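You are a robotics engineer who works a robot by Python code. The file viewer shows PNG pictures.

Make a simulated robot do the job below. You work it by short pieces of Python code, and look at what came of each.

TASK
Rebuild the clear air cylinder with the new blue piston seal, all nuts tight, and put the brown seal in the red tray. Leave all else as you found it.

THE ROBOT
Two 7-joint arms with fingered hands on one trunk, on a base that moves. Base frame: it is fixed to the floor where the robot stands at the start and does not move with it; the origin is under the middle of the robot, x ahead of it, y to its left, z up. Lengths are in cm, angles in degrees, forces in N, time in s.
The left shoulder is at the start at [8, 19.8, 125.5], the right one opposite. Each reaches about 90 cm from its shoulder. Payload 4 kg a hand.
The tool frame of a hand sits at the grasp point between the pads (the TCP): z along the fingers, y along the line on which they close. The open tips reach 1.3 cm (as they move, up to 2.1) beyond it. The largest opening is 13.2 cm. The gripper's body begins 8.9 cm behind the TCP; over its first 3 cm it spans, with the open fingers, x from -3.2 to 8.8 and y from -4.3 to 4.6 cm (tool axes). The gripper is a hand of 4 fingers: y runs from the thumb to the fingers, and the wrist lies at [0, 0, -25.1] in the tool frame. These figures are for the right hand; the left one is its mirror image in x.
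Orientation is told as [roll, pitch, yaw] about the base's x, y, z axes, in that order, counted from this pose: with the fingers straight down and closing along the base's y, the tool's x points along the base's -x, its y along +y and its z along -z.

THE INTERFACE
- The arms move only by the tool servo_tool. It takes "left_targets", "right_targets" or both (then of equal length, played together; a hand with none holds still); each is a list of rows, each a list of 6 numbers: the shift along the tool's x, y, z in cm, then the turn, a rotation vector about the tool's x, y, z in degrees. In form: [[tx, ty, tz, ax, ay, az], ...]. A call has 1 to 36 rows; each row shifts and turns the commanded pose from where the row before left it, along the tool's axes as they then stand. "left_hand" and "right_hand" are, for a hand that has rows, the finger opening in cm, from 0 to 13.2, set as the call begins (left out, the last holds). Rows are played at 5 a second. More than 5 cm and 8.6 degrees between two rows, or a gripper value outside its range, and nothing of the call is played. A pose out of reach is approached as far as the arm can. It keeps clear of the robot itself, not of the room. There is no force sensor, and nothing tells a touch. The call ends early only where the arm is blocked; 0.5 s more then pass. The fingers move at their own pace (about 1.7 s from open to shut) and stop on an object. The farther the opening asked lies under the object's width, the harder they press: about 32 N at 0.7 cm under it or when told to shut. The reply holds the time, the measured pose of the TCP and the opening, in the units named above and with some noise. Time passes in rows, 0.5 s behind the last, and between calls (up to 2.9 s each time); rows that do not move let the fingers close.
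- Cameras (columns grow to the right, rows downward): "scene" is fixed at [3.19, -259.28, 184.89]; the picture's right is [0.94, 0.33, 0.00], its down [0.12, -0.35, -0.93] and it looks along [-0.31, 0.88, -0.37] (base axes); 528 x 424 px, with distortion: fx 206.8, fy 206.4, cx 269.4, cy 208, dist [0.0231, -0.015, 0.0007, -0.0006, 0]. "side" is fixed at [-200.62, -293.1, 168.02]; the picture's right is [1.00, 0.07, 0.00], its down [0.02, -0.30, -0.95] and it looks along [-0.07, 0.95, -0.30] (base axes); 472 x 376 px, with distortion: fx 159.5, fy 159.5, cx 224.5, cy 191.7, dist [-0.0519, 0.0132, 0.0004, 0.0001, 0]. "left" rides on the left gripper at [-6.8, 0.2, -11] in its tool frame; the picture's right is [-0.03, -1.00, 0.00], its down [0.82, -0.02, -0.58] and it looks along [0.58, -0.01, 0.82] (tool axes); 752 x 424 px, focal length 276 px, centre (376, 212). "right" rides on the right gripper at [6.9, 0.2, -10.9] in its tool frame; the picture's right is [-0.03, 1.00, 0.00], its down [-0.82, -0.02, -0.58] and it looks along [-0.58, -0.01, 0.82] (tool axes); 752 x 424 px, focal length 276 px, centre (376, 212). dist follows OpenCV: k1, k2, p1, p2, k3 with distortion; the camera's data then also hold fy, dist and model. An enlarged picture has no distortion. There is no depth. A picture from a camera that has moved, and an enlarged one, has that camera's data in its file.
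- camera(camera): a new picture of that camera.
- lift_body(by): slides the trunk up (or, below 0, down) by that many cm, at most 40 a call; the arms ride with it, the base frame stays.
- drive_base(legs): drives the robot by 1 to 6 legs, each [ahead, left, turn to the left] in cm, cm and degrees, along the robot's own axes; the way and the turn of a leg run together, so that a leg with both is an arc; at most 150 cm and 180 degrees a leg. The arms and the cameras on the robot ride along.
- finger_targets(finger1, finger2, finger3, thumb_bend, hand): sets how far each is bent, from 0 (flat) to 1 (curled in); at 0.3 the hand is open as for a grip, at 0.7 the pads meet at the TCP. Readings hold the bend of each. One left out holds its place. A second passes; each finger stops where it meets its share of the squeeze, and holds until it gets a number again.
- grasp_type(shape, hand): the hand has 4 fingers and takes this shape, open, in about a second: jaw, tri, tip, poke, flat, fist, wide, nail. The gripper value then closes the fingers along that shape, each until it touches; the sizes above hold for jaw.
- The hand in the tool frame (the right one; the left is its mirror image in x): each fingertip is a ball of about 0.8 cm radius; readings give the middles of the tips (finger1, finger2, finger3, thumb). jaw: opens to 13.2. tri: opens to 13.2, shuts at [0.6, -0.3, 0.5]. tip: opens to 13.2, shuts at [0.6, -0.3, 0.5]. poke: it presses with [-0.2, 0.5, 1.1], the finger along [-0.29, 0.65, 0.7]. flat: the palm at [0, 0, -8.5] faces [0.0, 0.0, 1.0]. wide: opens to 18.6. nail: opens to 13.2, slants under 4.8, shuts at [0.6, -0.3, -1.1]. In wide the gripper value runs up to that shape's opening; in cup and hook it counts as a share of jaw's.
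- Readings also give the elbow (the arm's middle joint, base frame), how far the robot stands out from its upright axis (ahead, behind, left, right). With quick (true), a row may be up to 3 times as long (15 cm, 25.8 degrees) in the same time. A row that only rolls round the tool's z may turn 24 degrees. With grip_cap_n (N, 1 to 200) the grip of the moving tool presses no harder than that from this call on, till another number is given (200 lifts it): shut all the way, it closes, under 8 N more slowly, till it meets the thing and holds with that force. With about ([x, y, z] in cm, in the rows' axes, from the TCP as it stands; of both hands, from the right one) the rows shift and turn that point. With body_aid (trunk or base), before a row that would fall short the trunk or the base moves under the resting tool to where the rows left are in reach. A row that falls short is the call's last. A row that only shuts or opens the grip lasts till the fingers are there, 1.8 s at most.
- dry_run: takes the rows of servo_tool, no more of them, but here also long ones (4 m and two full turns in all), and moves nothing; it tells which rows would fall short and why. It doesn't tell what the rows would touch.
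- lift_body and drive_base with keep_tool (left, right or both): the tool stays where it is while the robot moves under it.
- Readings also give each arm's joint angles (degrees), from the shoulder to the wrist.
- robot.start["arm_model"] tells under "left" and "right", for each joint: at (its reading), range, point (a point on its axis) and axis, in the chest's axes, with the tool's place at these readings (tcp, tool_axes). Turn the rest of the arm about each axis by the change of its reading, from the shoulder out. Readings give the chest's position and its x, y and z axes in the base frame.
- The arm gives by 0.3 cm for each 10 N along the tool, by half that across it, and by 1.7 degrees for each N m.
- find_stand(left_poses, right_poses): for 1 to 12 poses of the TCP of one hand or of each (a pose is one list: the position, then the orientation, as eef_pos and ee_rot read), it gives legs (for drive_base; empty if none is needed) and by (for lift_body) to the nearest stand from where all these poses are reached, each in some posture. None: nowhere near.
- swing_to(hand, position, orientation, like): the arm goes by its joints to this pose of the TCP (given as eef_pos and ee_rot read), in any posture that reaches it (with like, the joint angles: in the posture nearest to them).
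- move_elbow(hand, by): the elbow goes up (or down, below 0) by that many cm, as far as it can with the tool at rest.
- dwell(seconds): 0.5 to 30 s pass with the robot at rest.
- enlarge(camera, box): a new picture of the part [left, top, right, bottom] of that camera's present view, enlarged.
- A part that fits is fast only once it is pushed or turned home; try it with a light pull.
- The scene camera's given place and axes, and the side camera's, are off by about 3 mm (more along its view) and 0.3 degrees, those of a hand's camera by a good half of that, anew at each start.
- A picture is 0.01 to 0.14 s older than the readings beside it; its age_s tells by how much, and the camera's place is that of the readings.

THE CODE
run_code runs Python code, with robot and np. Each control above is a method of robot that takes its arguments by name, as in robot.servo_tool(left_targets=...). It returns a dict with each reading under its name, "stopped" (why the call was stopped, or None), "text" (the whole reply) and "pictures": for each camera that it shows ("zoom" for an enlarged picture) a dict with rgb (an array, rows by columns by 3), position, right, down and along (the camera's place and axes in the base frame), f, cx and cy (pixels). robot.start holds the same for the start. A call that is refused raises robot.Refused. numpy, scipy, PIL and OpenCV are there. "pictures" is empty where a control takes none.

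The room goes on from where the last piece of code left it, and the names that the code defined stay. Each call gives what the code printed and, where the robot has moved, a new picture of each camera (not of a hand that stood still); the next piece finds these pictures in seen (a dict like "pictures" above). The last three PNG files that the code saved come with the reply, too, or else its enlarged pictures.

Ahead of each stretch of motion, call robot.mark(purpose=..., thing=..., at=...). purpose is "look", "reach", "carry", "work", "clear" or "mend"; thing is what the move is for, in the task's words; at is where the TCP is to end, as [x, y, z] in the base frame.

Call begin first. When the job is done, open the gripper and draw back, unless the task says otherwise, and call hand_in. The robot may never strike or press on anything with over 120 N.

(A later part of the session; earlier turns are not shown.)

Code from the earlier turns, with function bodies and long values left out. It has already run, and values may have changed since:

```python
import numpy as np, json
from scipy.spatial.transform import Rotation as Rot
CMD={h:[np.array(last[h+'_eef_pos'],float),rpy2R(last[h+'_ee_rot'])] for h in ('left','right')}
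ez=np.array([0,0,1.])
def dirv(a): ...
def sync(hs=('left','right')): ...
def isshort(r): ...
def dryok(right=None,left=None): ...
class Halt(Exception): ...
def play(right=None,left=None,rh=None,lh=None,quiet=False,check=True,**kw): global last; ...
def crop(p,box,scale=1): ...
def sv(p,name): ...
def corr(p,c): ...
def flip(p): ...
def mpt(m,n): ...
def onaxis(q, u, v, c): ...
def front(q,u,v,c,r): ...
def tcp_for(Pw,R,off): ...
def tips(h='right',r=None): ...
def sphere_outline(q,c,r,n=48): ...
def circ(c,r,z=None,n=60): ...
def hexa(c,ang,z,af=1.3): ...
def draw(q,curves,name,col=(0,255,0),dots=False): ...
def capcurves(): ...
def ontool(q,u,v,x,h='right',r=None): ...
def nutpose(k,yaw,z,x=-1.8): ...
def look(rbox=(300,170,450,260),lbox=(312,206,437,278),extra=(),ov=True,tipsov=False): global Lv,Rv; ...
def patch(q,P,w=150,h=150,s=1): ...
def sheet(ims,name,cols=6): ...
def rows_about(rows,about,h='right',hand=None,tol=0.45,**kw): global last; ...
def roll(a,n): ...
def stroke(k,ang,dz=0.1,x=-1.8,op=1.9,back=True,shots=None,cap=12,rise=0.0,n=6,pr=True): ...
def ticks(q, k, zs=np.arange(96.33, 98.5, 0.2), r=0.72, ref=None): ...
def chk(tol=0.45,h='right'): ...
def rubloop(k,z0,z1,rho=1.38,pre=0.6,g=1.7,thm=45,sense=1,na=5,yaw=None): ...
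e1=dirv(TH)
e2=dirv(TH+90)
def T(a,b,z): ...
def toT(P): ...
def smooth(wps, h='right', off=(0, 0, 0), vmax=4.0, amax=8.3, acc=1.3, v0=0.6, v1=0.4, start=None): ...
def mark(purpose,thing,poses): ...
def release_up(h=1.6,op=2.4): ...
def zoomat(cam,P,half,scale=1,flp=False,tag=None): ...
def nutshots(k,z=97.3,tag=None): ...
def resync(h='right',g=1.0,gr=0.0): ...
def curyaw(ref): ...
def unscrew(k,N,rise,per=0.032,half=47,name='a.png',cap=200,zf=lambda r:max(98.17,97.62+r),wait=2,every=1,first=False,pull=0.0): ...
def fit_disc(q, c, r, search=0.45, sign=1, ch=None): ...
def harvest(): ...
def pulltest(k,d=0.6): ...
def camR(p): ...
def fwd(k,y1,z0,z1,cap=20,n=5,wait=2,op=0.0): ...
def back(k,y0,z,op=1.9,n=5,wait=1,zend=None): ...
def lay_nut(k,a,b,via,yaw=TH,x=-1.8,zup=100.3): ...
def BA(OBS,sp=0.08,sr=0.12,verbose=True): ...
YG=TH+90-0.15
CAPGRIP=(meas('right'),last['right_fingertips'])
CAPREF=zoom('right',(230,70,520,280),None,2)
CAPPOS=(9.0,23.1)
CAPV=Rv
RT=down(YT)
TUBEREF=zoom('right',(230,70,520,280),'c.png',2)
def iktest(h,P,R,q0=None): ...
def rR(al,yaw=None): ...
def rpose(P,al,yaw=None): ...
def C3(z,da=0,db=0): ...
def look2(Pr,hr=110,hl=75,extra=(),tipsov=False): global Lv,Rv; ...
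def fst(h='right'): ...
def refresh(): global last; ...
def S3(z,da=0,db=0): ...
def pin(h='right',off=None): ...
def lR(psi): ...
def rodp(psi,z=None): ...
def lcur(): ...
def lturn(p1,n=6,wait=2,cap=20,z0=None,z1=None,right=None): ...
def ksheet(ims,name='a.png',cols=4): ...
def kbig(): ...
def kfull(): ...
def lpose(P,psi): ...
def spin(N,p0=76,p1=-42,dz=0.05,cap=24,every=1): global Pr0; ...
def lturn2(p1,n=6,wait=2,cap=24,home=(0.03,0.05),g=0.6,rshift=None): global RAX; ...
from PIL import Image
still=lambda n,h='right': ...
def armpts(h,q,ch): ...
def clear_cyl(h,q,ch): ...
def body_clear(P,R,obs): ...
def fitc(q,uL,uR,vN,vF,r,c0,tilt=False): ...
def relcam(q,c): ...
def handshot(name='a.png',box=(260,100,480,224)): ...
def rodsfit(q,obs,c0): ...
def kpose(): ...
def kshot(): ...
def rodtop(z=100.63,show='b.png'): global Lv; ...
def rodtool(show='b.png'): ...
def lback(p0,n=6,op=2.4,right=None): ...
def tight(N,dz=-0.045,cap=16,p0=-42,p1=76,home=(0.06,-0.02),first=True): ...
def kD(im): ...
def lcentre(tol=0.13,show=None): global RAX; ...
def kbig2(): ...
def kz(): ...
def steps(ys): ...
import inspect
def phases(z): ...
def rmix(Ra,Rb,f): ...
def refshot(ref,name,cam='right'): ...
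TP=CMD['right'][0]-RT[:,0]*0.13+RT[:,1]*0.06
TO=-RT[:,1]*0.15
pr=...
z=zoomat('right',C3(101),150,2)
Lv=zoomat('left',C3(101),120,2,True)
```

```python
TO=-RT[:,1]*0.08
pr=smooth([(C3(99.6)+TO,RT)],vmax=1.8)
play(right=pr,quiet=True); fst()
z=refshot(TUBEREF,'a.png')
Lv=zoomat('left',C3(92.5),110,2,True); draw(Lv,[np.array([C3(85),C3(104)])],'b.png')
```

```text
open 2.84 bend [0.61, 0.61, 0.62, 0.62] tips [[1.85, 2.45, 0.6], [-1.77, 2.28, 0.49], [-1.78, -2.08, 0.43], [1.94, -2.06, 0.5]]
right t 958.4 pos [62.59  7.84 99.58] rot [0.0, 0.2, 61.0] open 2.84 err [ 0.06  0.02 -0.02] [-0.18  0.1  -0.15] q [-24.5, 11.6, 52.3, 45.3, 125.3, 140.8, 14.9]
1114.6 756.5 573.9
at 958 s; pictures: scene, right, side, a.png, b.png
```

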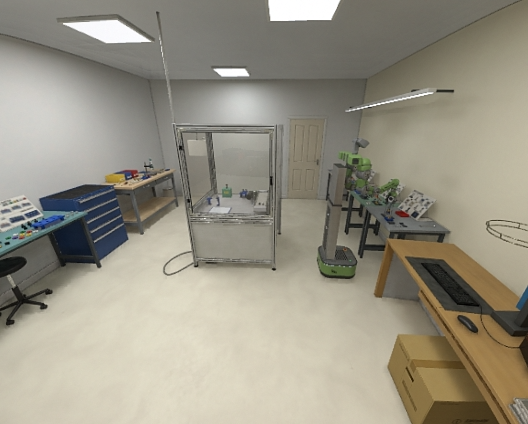

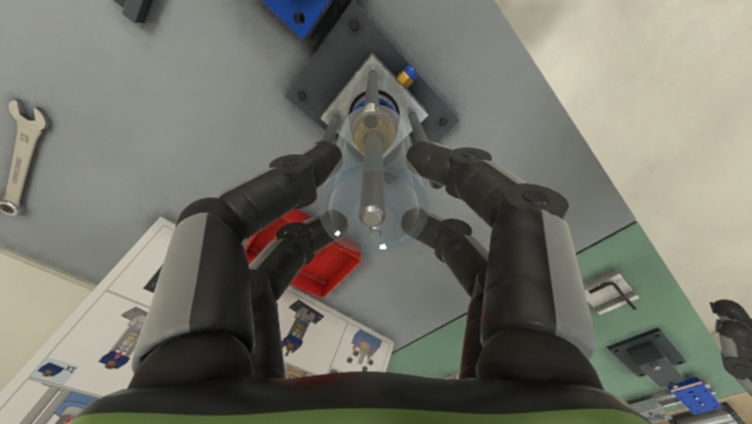

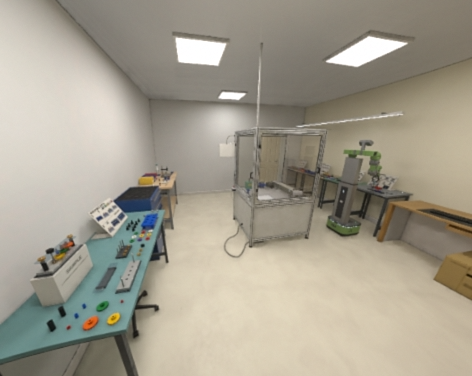

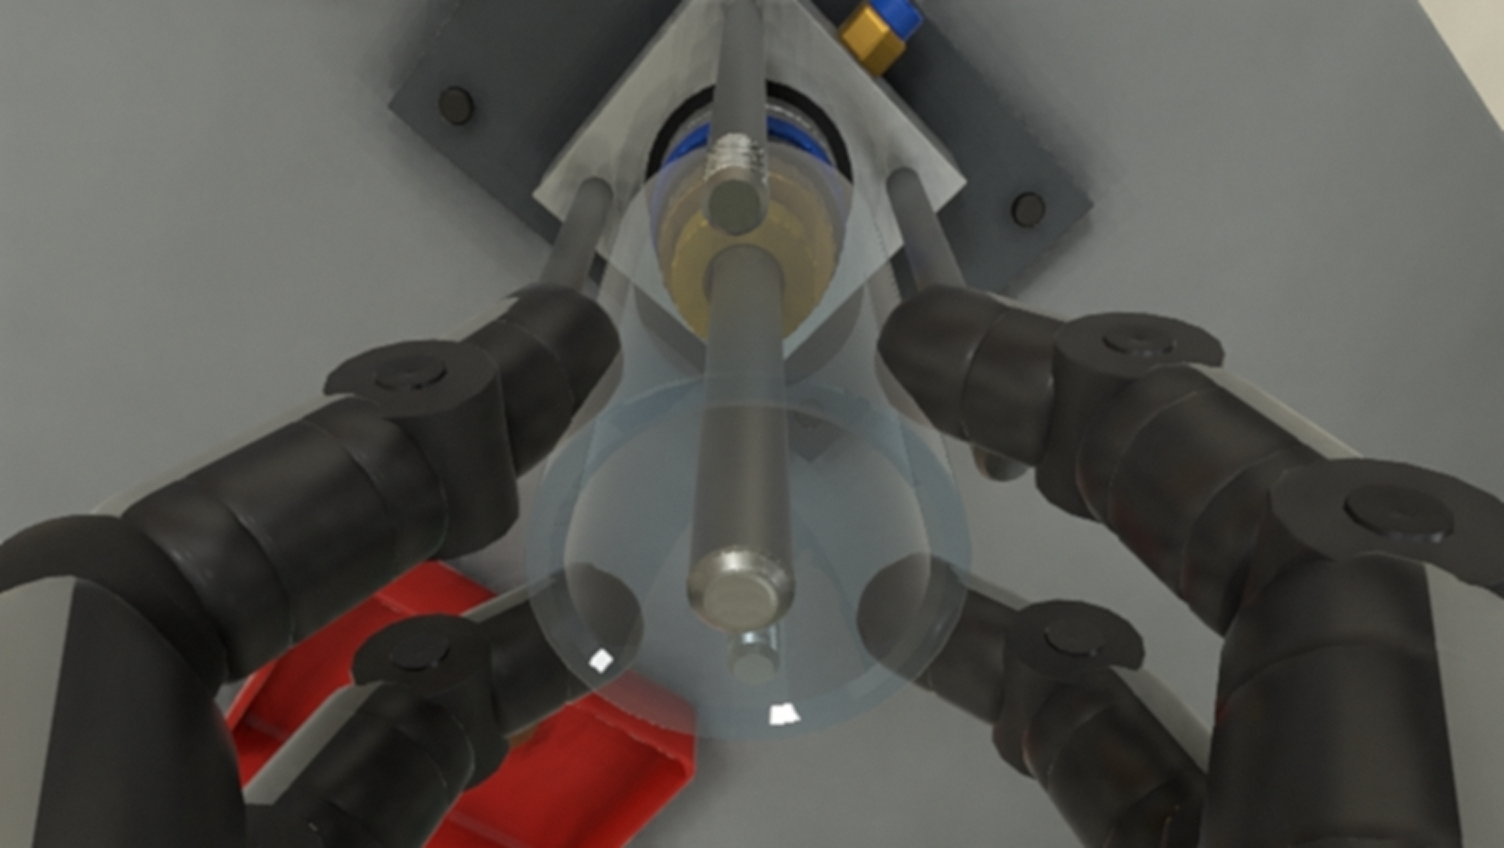

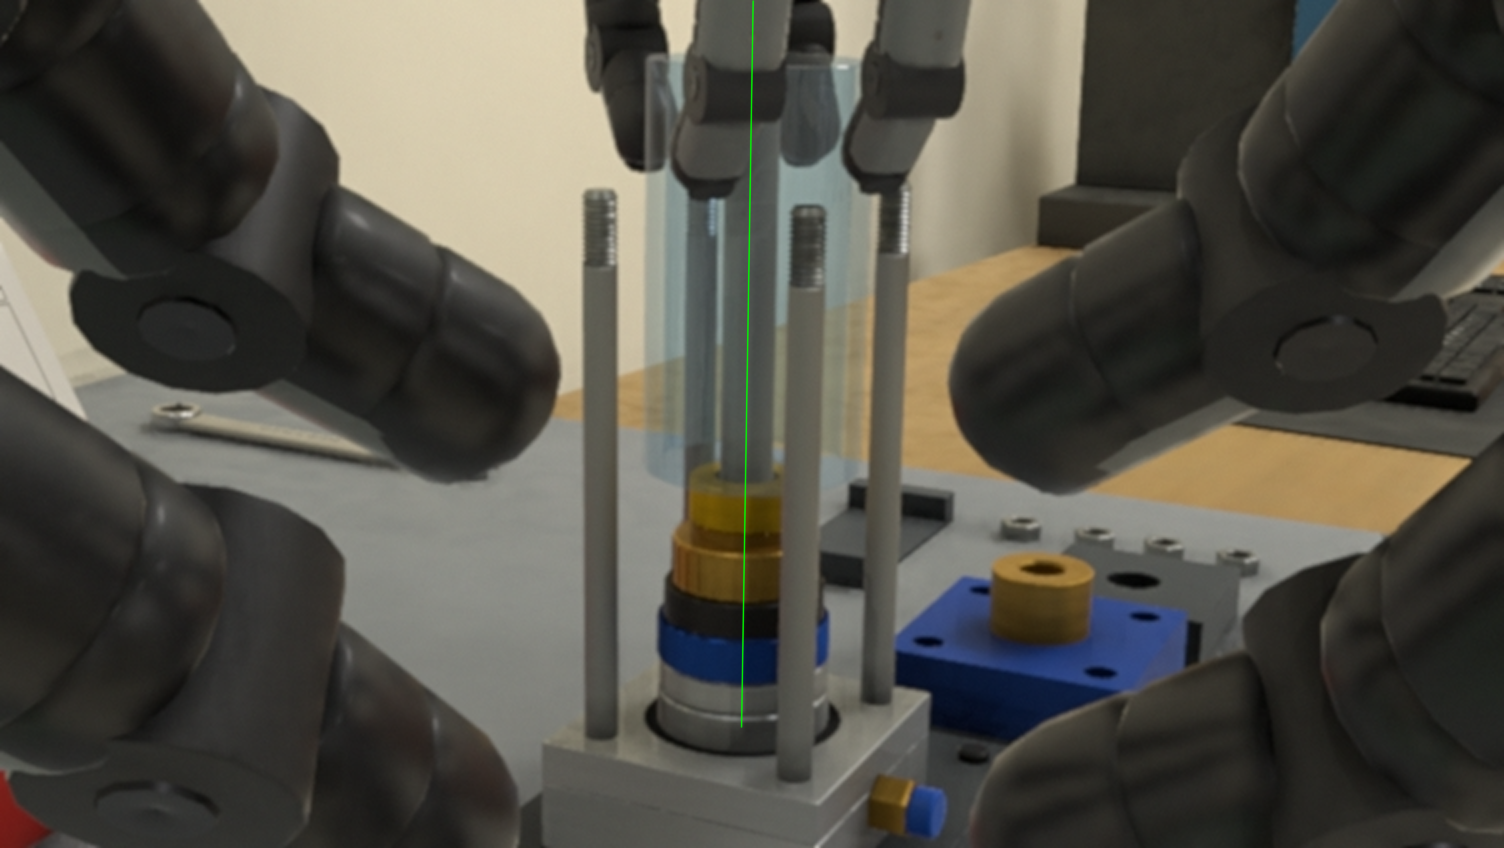

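```python
RT2=Rot.from_rotvec(0.011*e1-0.006*e2).as_matrix()@RT
TO=TO+0.11*e1-0.01*e2
pr=smooth([(C3(99.0)+TO,RT2),(C3(96.7)+TO,RT2)],vmax=0.9)
play(right=pr,quiet=True); fst()
z=refshot(TUBEREF,'a.png')
Lv=zoomat('left',C3(90.5),80,2,True); draw(Lv,[np.array([C3(85),C3(104)])],'b.png')
```

```text
open 2.84 bend [0.61, 0.61, 0.62, 0.62] tips [[1.85, 2.45, 0.6], [-1.77, 2.28, 0.49], [-1.78, -2.08, 0.43], [1.94, -2.06, 0.5]]
right t 959.7 pos [62.67  8.   96.52] rot [0.3, -0.5, 61.0] open 2.84 err [ 0.03  0.16 -0.18] [-0.12  0.17 -0.15] q [-24.2, 12.0, 46.5, 48.0, 130.3, 134.7, 19.2]
1114.6 756.5 573.9
at 960 s; pictures: scene, right, side, a.png, b.png
```

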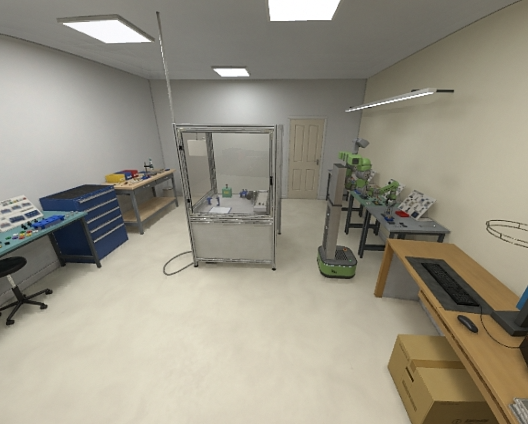

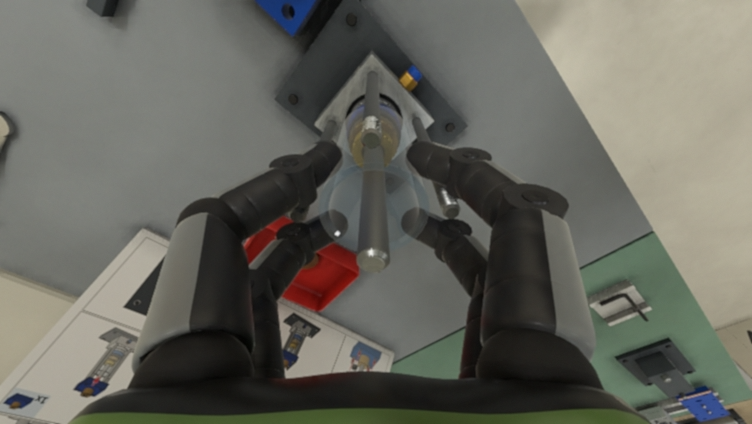

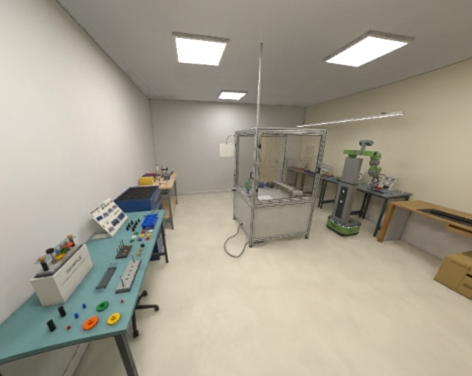

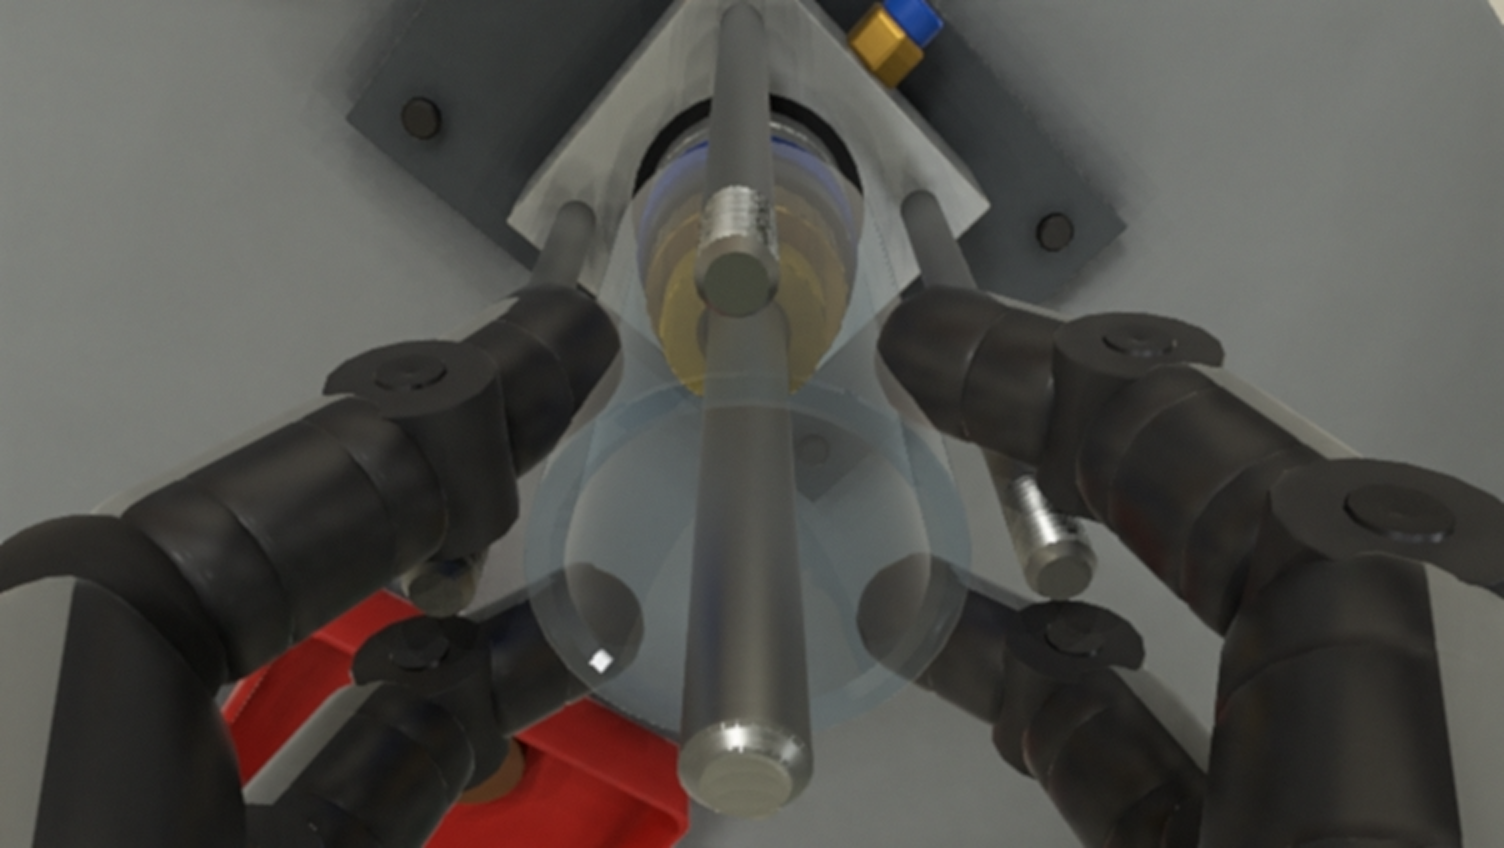

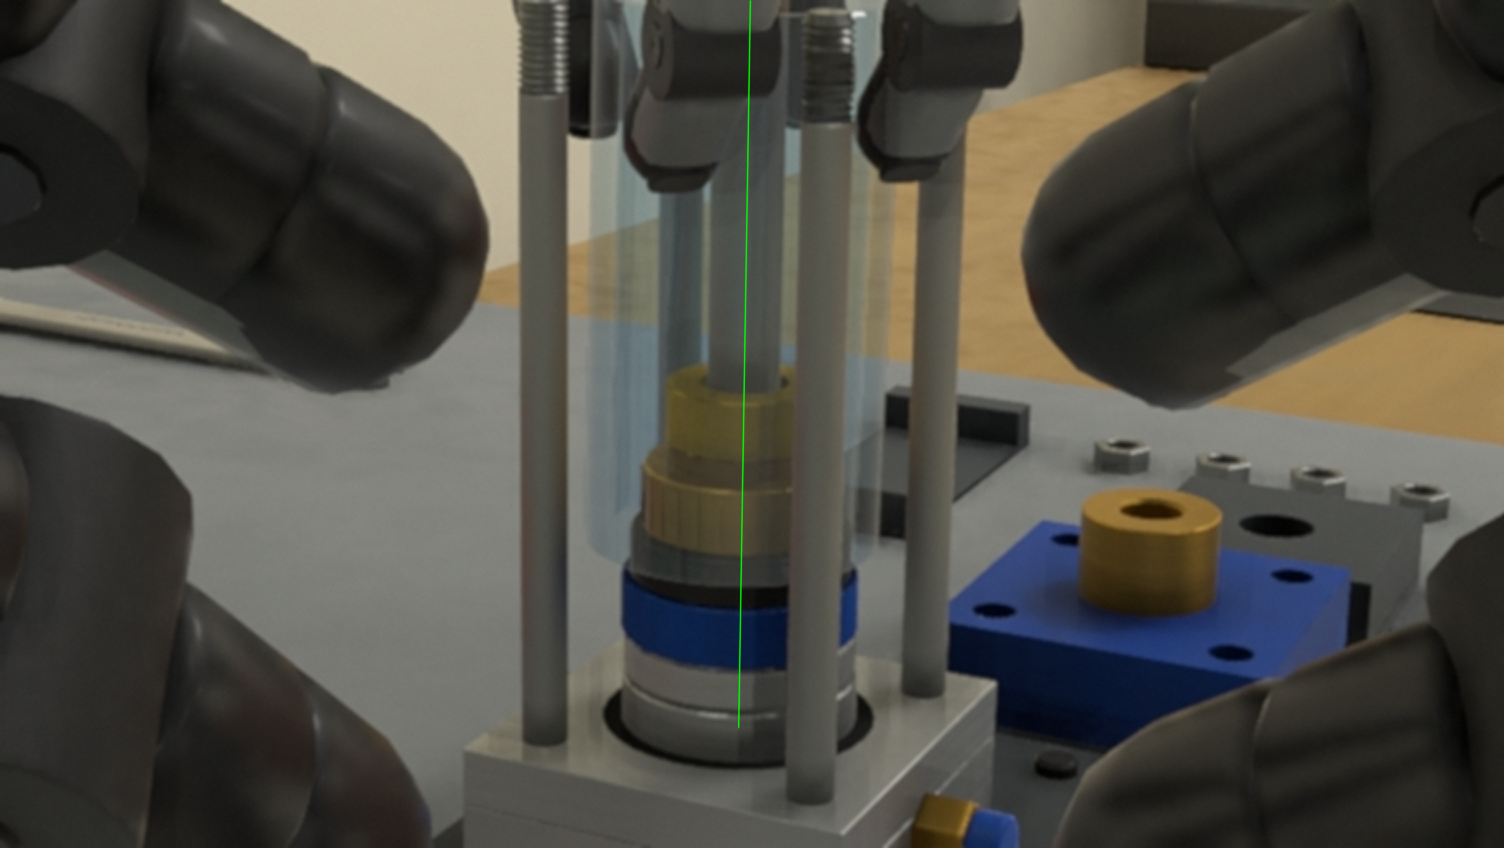

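```python
TO=TO+0.10*RT[:,0]
pr=[(C3(96.62)+TO,RT2)]+smooth([(C3(94.9)+TO,RT2)],vmax=0.4,v0=0.35,v1=0.35,start=(C3(96.62)+TO,RT2))
mark('work','clear tube',[(C3(93.55),RT)])
play(right=pr,quiet=True); fst()
z=refshot(TUBEREF,'a.png')
Lv=zoomat('left',C3(89.5),80,2,True); draw(Lv,[np.array([C3(85),C3(104)])],'b.png')
```

```text
open 2.84 bend [0.61, 0.61, 0.62, 0.62] tips [[1.85, 2.45, 0.6], [-1.77, 2.28, 0.49], [-1.78, -2.08, 0.43], [1.94, -2.06, 0.5]]
right t 961.4 pos [62.71  7.74 94.96] rot [0.3, -0.4, 60.9] open 2.84 err [ 0.12 -0.01  0.06] [-0.21  0.22 -0.25] q [-24.1, 12.1, 43.7, 48.9, 132.5, 131.4, 21.3]
1114.6 756.5 573.9
at 961 s; pictures: scene, right, side, a.png, b.png
```

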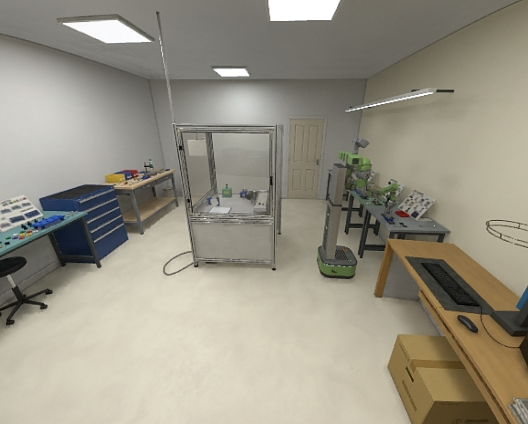

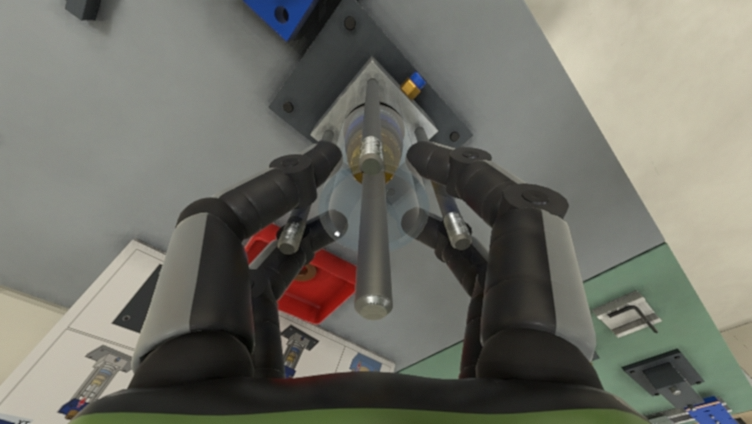

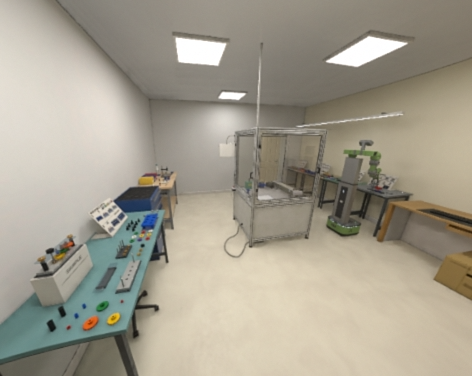

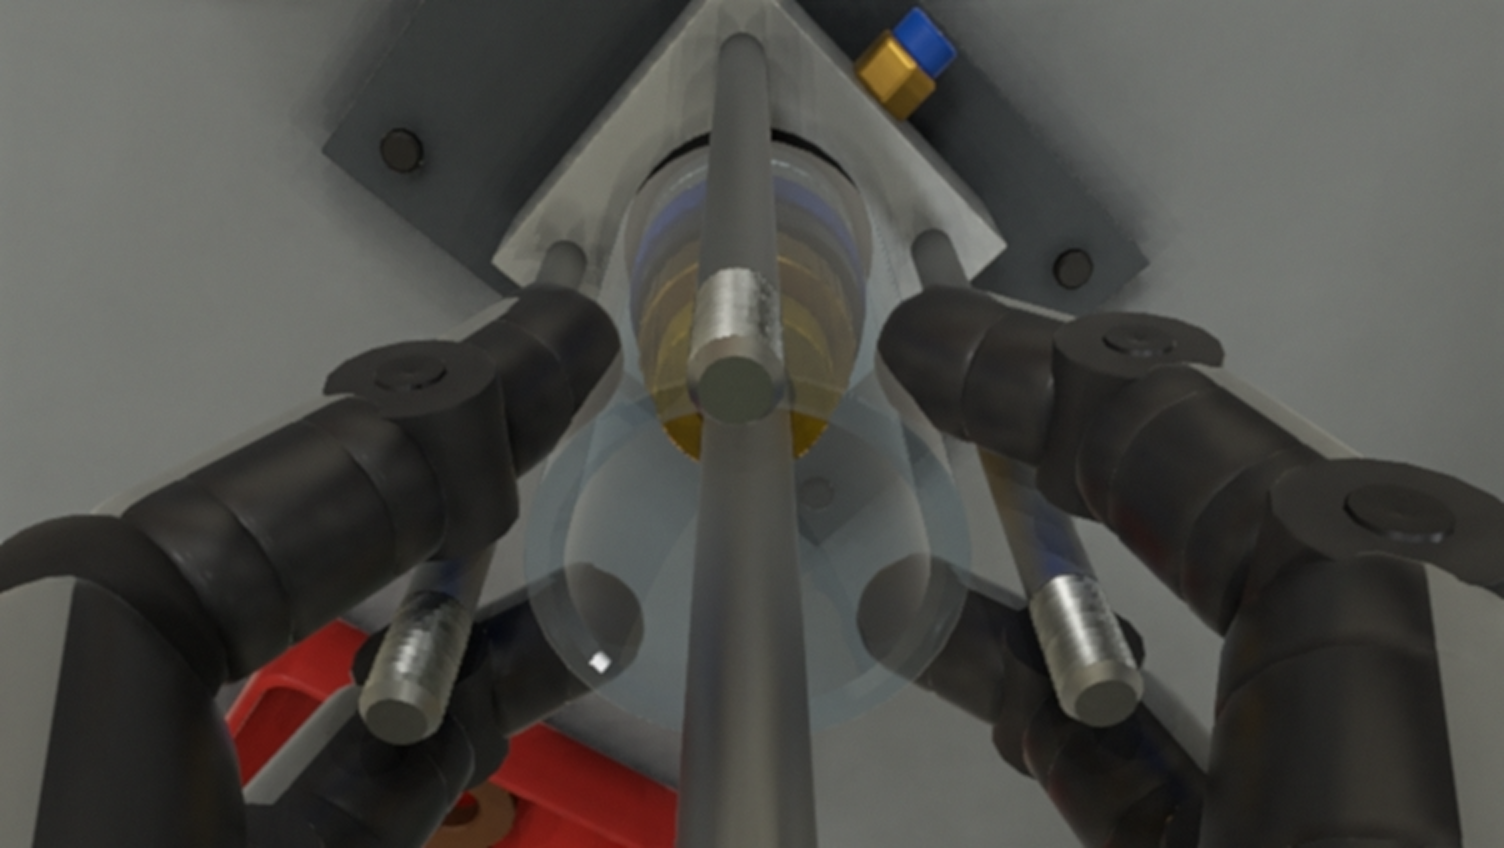

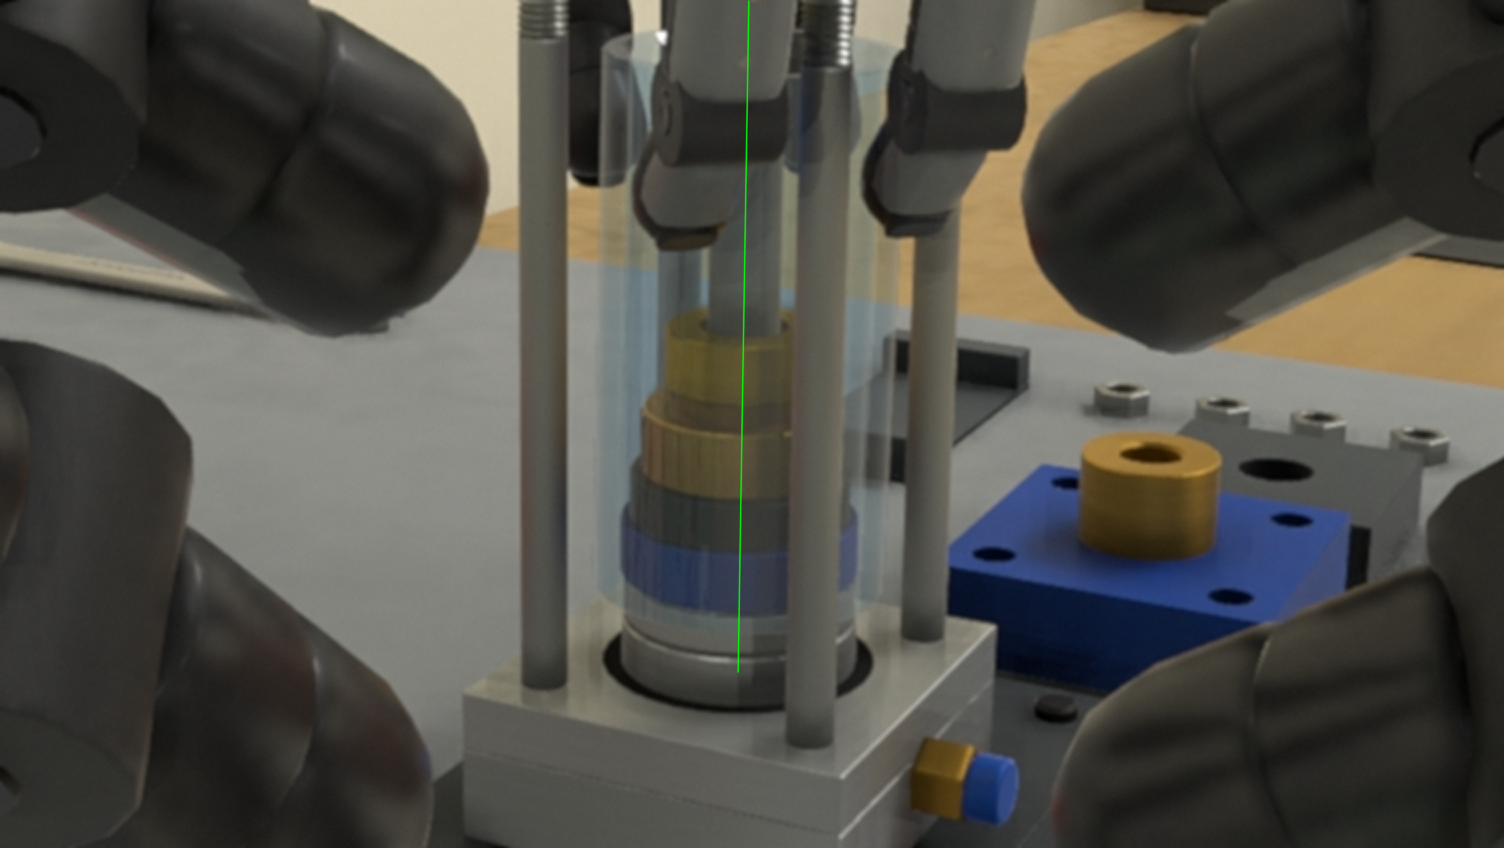

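```python
RT3=rmix(RT2,RT,0.4)
pr=smooth([(C3(93.35)+TO,RT3)],vmax=0.4,v0=0.35,v1=0.25)
play(right=pr,quiet=True,check=False); fst()
z=refshot(TUBEREF,'a.png')
Lv=zoomat('left',C3(89.5),80,2,True); draw(Lv,[circ(C3(85.3),2.475),circ(C3(94.4),2.475)],'b.png')
```

```text
open 2.87 bend [0.61, 0.61, 0.62, 0.62] tips [[1.85, 2.45, 0.6], [-1.77, 2.28, 0.49], [-1.78, -2.08, 0.43], [1.94, -2.06, 0.5]]
right t 962.7 pos [62.54  7.83 93.43] rot [0.3, -0.4, 60.9] open 2.87 err [-0.05  0.08  0.08] [ 0.07  0.16 -0.25] q [-24.1, 12.8, 41.1, 49.0, 134.5, 128.4, 23.3]
1114.6 756.5 573.9
at 963 s; pictures: scene, right, side, a.png, b.png
```

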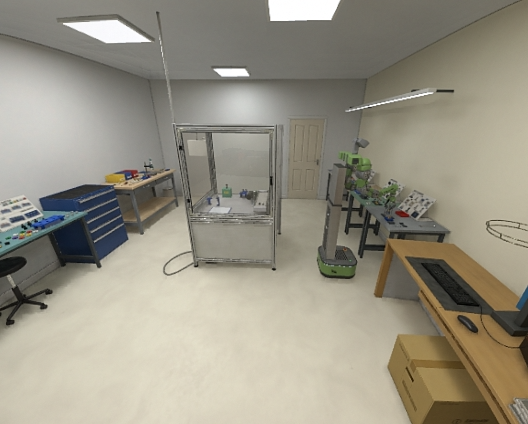

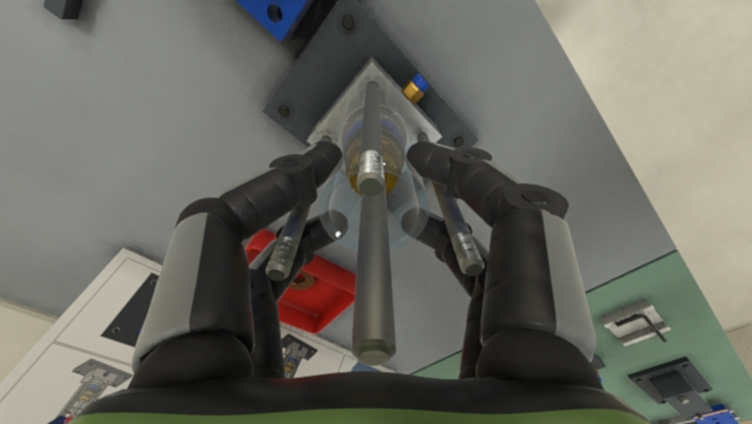

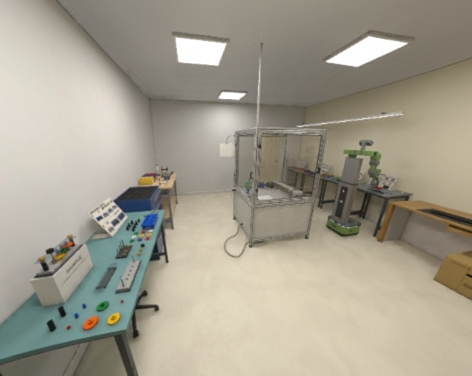

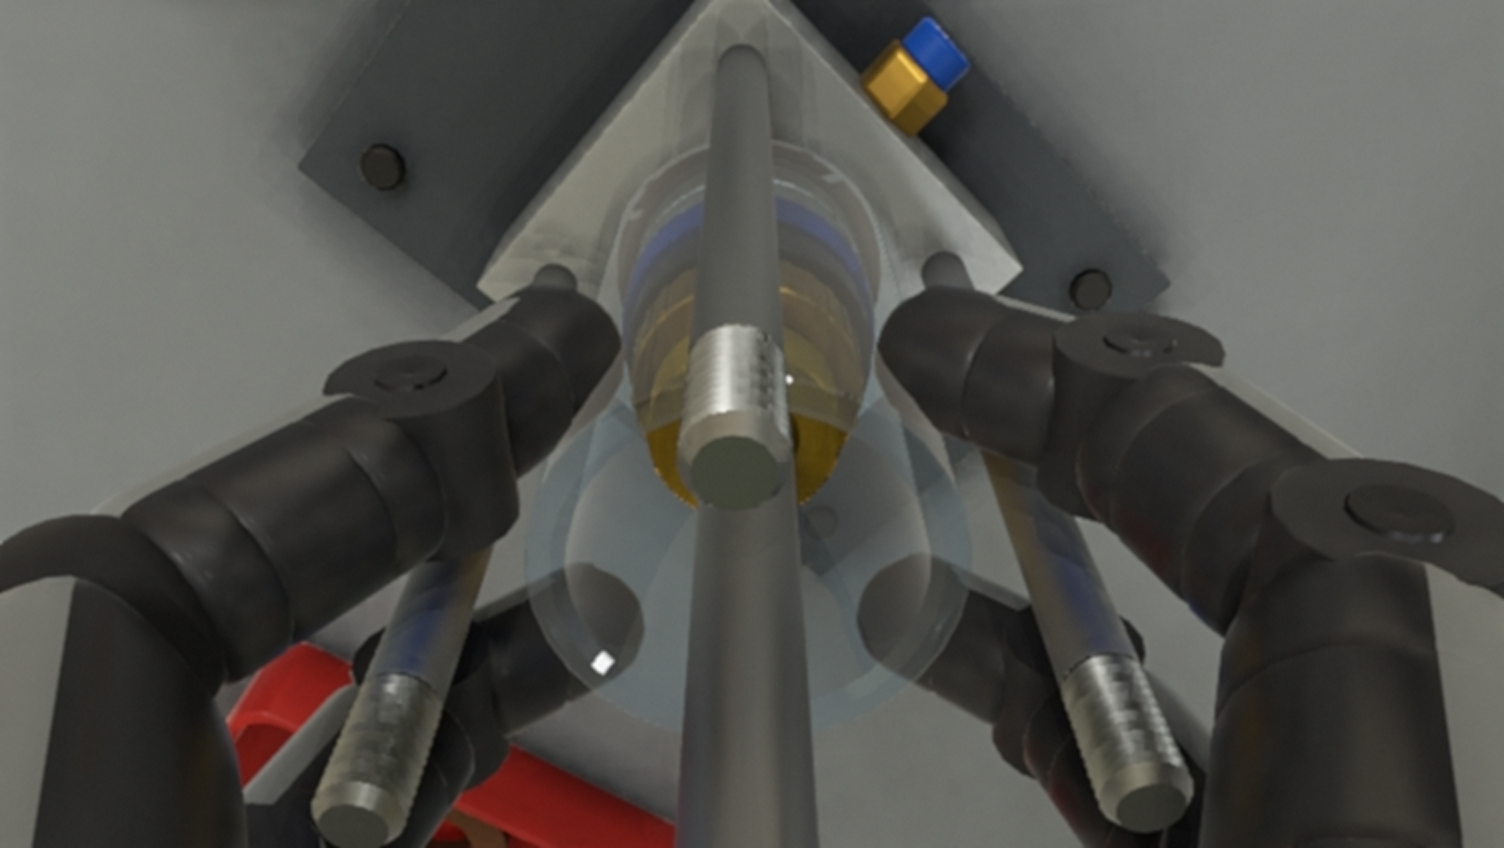

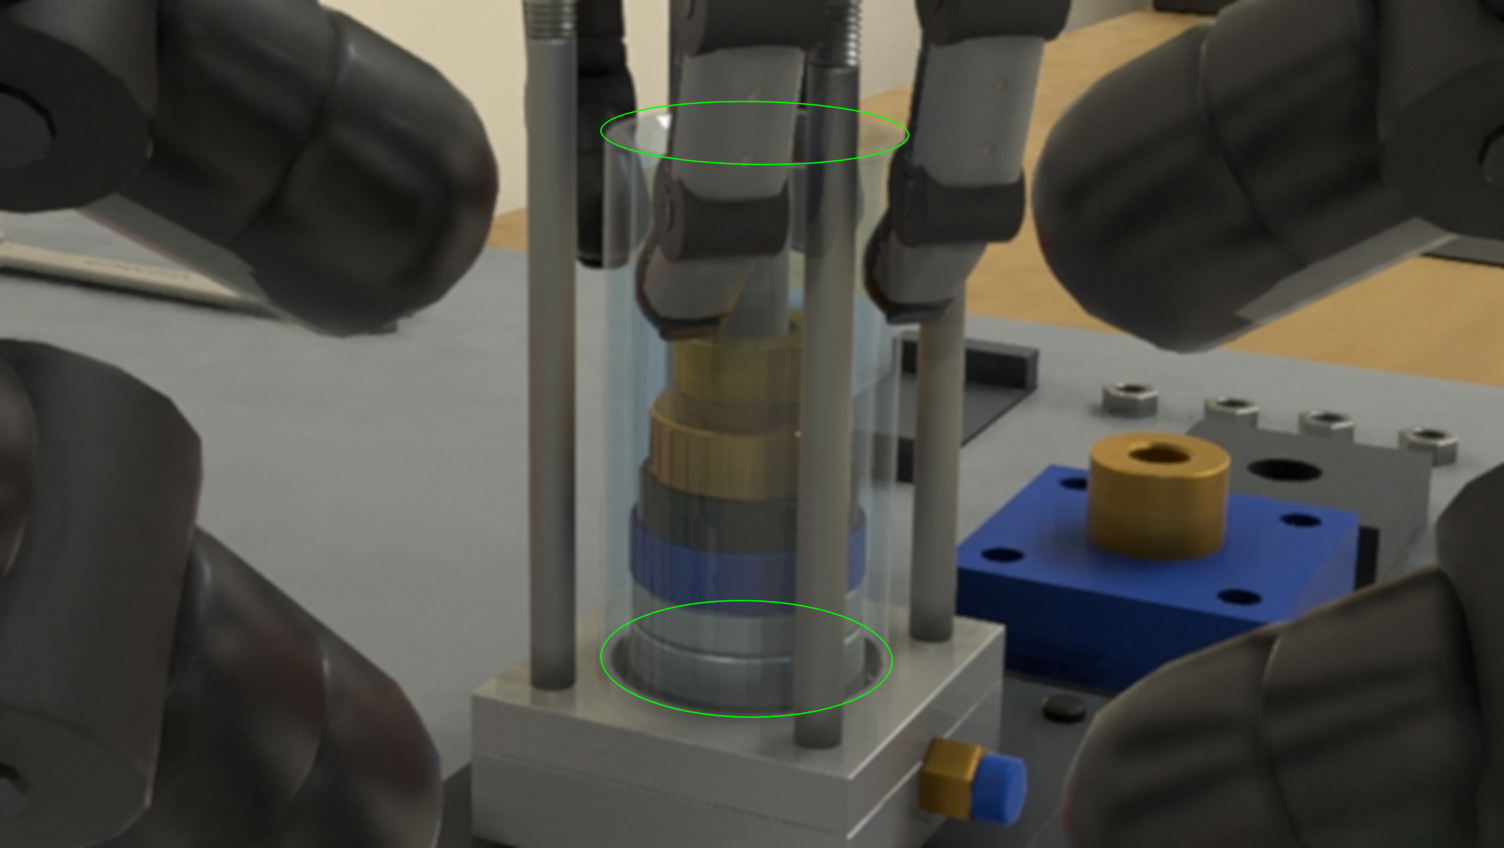

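```python
play(right=[(C3(93.15)+TO,RT3)]*2,quiet=True,check=False); fst()
Lv=zoomat('left',C3(89.5),80,2,True); draw(Lv,[circ(C3(85.3),2.475),circ(C3(94.4),2.475)],'b.png')
print(type(CAPGRIP),type(CAPV),YG,CAPPOS)
print(CAPGRIP if not isinstance(CAPGRIP,dict) else CAPGRIP.keys())
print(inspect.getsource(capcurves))
Image.fromarray(CAPREF['rgb']).save('a.png'); print(CAPREF['f'],CAPREF['cx'],CAPREF['cy'],toT(np.array(CAPREF['position'])),CAPREF['rgb'].shape)
if isinstance(CAPV,dict): Image.fromarray(CAPV['rgb']).save('c.png'); print(CAPV['f'],CAPV['cx'],CAPV['cy'],toT(np.array(CAPV['position'])))
```

```text
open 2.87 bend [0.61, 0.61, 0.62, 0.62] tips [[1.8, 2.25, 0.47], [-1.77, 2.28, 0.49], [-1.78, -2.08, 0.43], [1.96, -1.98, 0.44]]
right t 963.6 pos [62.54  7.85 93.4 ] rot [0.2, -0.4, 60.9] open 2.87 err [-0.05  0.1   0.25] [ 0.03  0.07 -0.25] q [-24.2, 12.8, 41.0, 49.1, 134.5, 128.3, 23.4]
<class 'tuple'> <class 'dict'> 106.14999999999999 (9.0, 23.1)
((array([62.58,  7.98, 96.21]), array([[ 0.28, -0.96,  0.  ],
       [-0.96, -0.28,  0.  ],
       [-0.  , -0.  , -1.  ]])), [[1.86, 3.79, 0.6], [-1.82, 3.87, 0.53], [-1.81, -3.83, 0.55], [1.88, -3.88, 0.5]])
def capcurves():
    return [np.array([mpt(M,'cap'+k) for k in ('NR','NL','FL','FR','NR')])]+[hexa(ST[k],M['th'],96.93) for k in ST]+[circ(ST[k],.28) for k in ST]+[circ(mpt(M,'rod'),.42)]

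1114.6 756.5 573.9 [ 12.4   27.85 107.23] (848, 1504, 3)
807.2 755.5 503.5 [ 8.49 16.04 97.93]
at 964 s; pictures: scene, side, b.png, a.png, c.png
```

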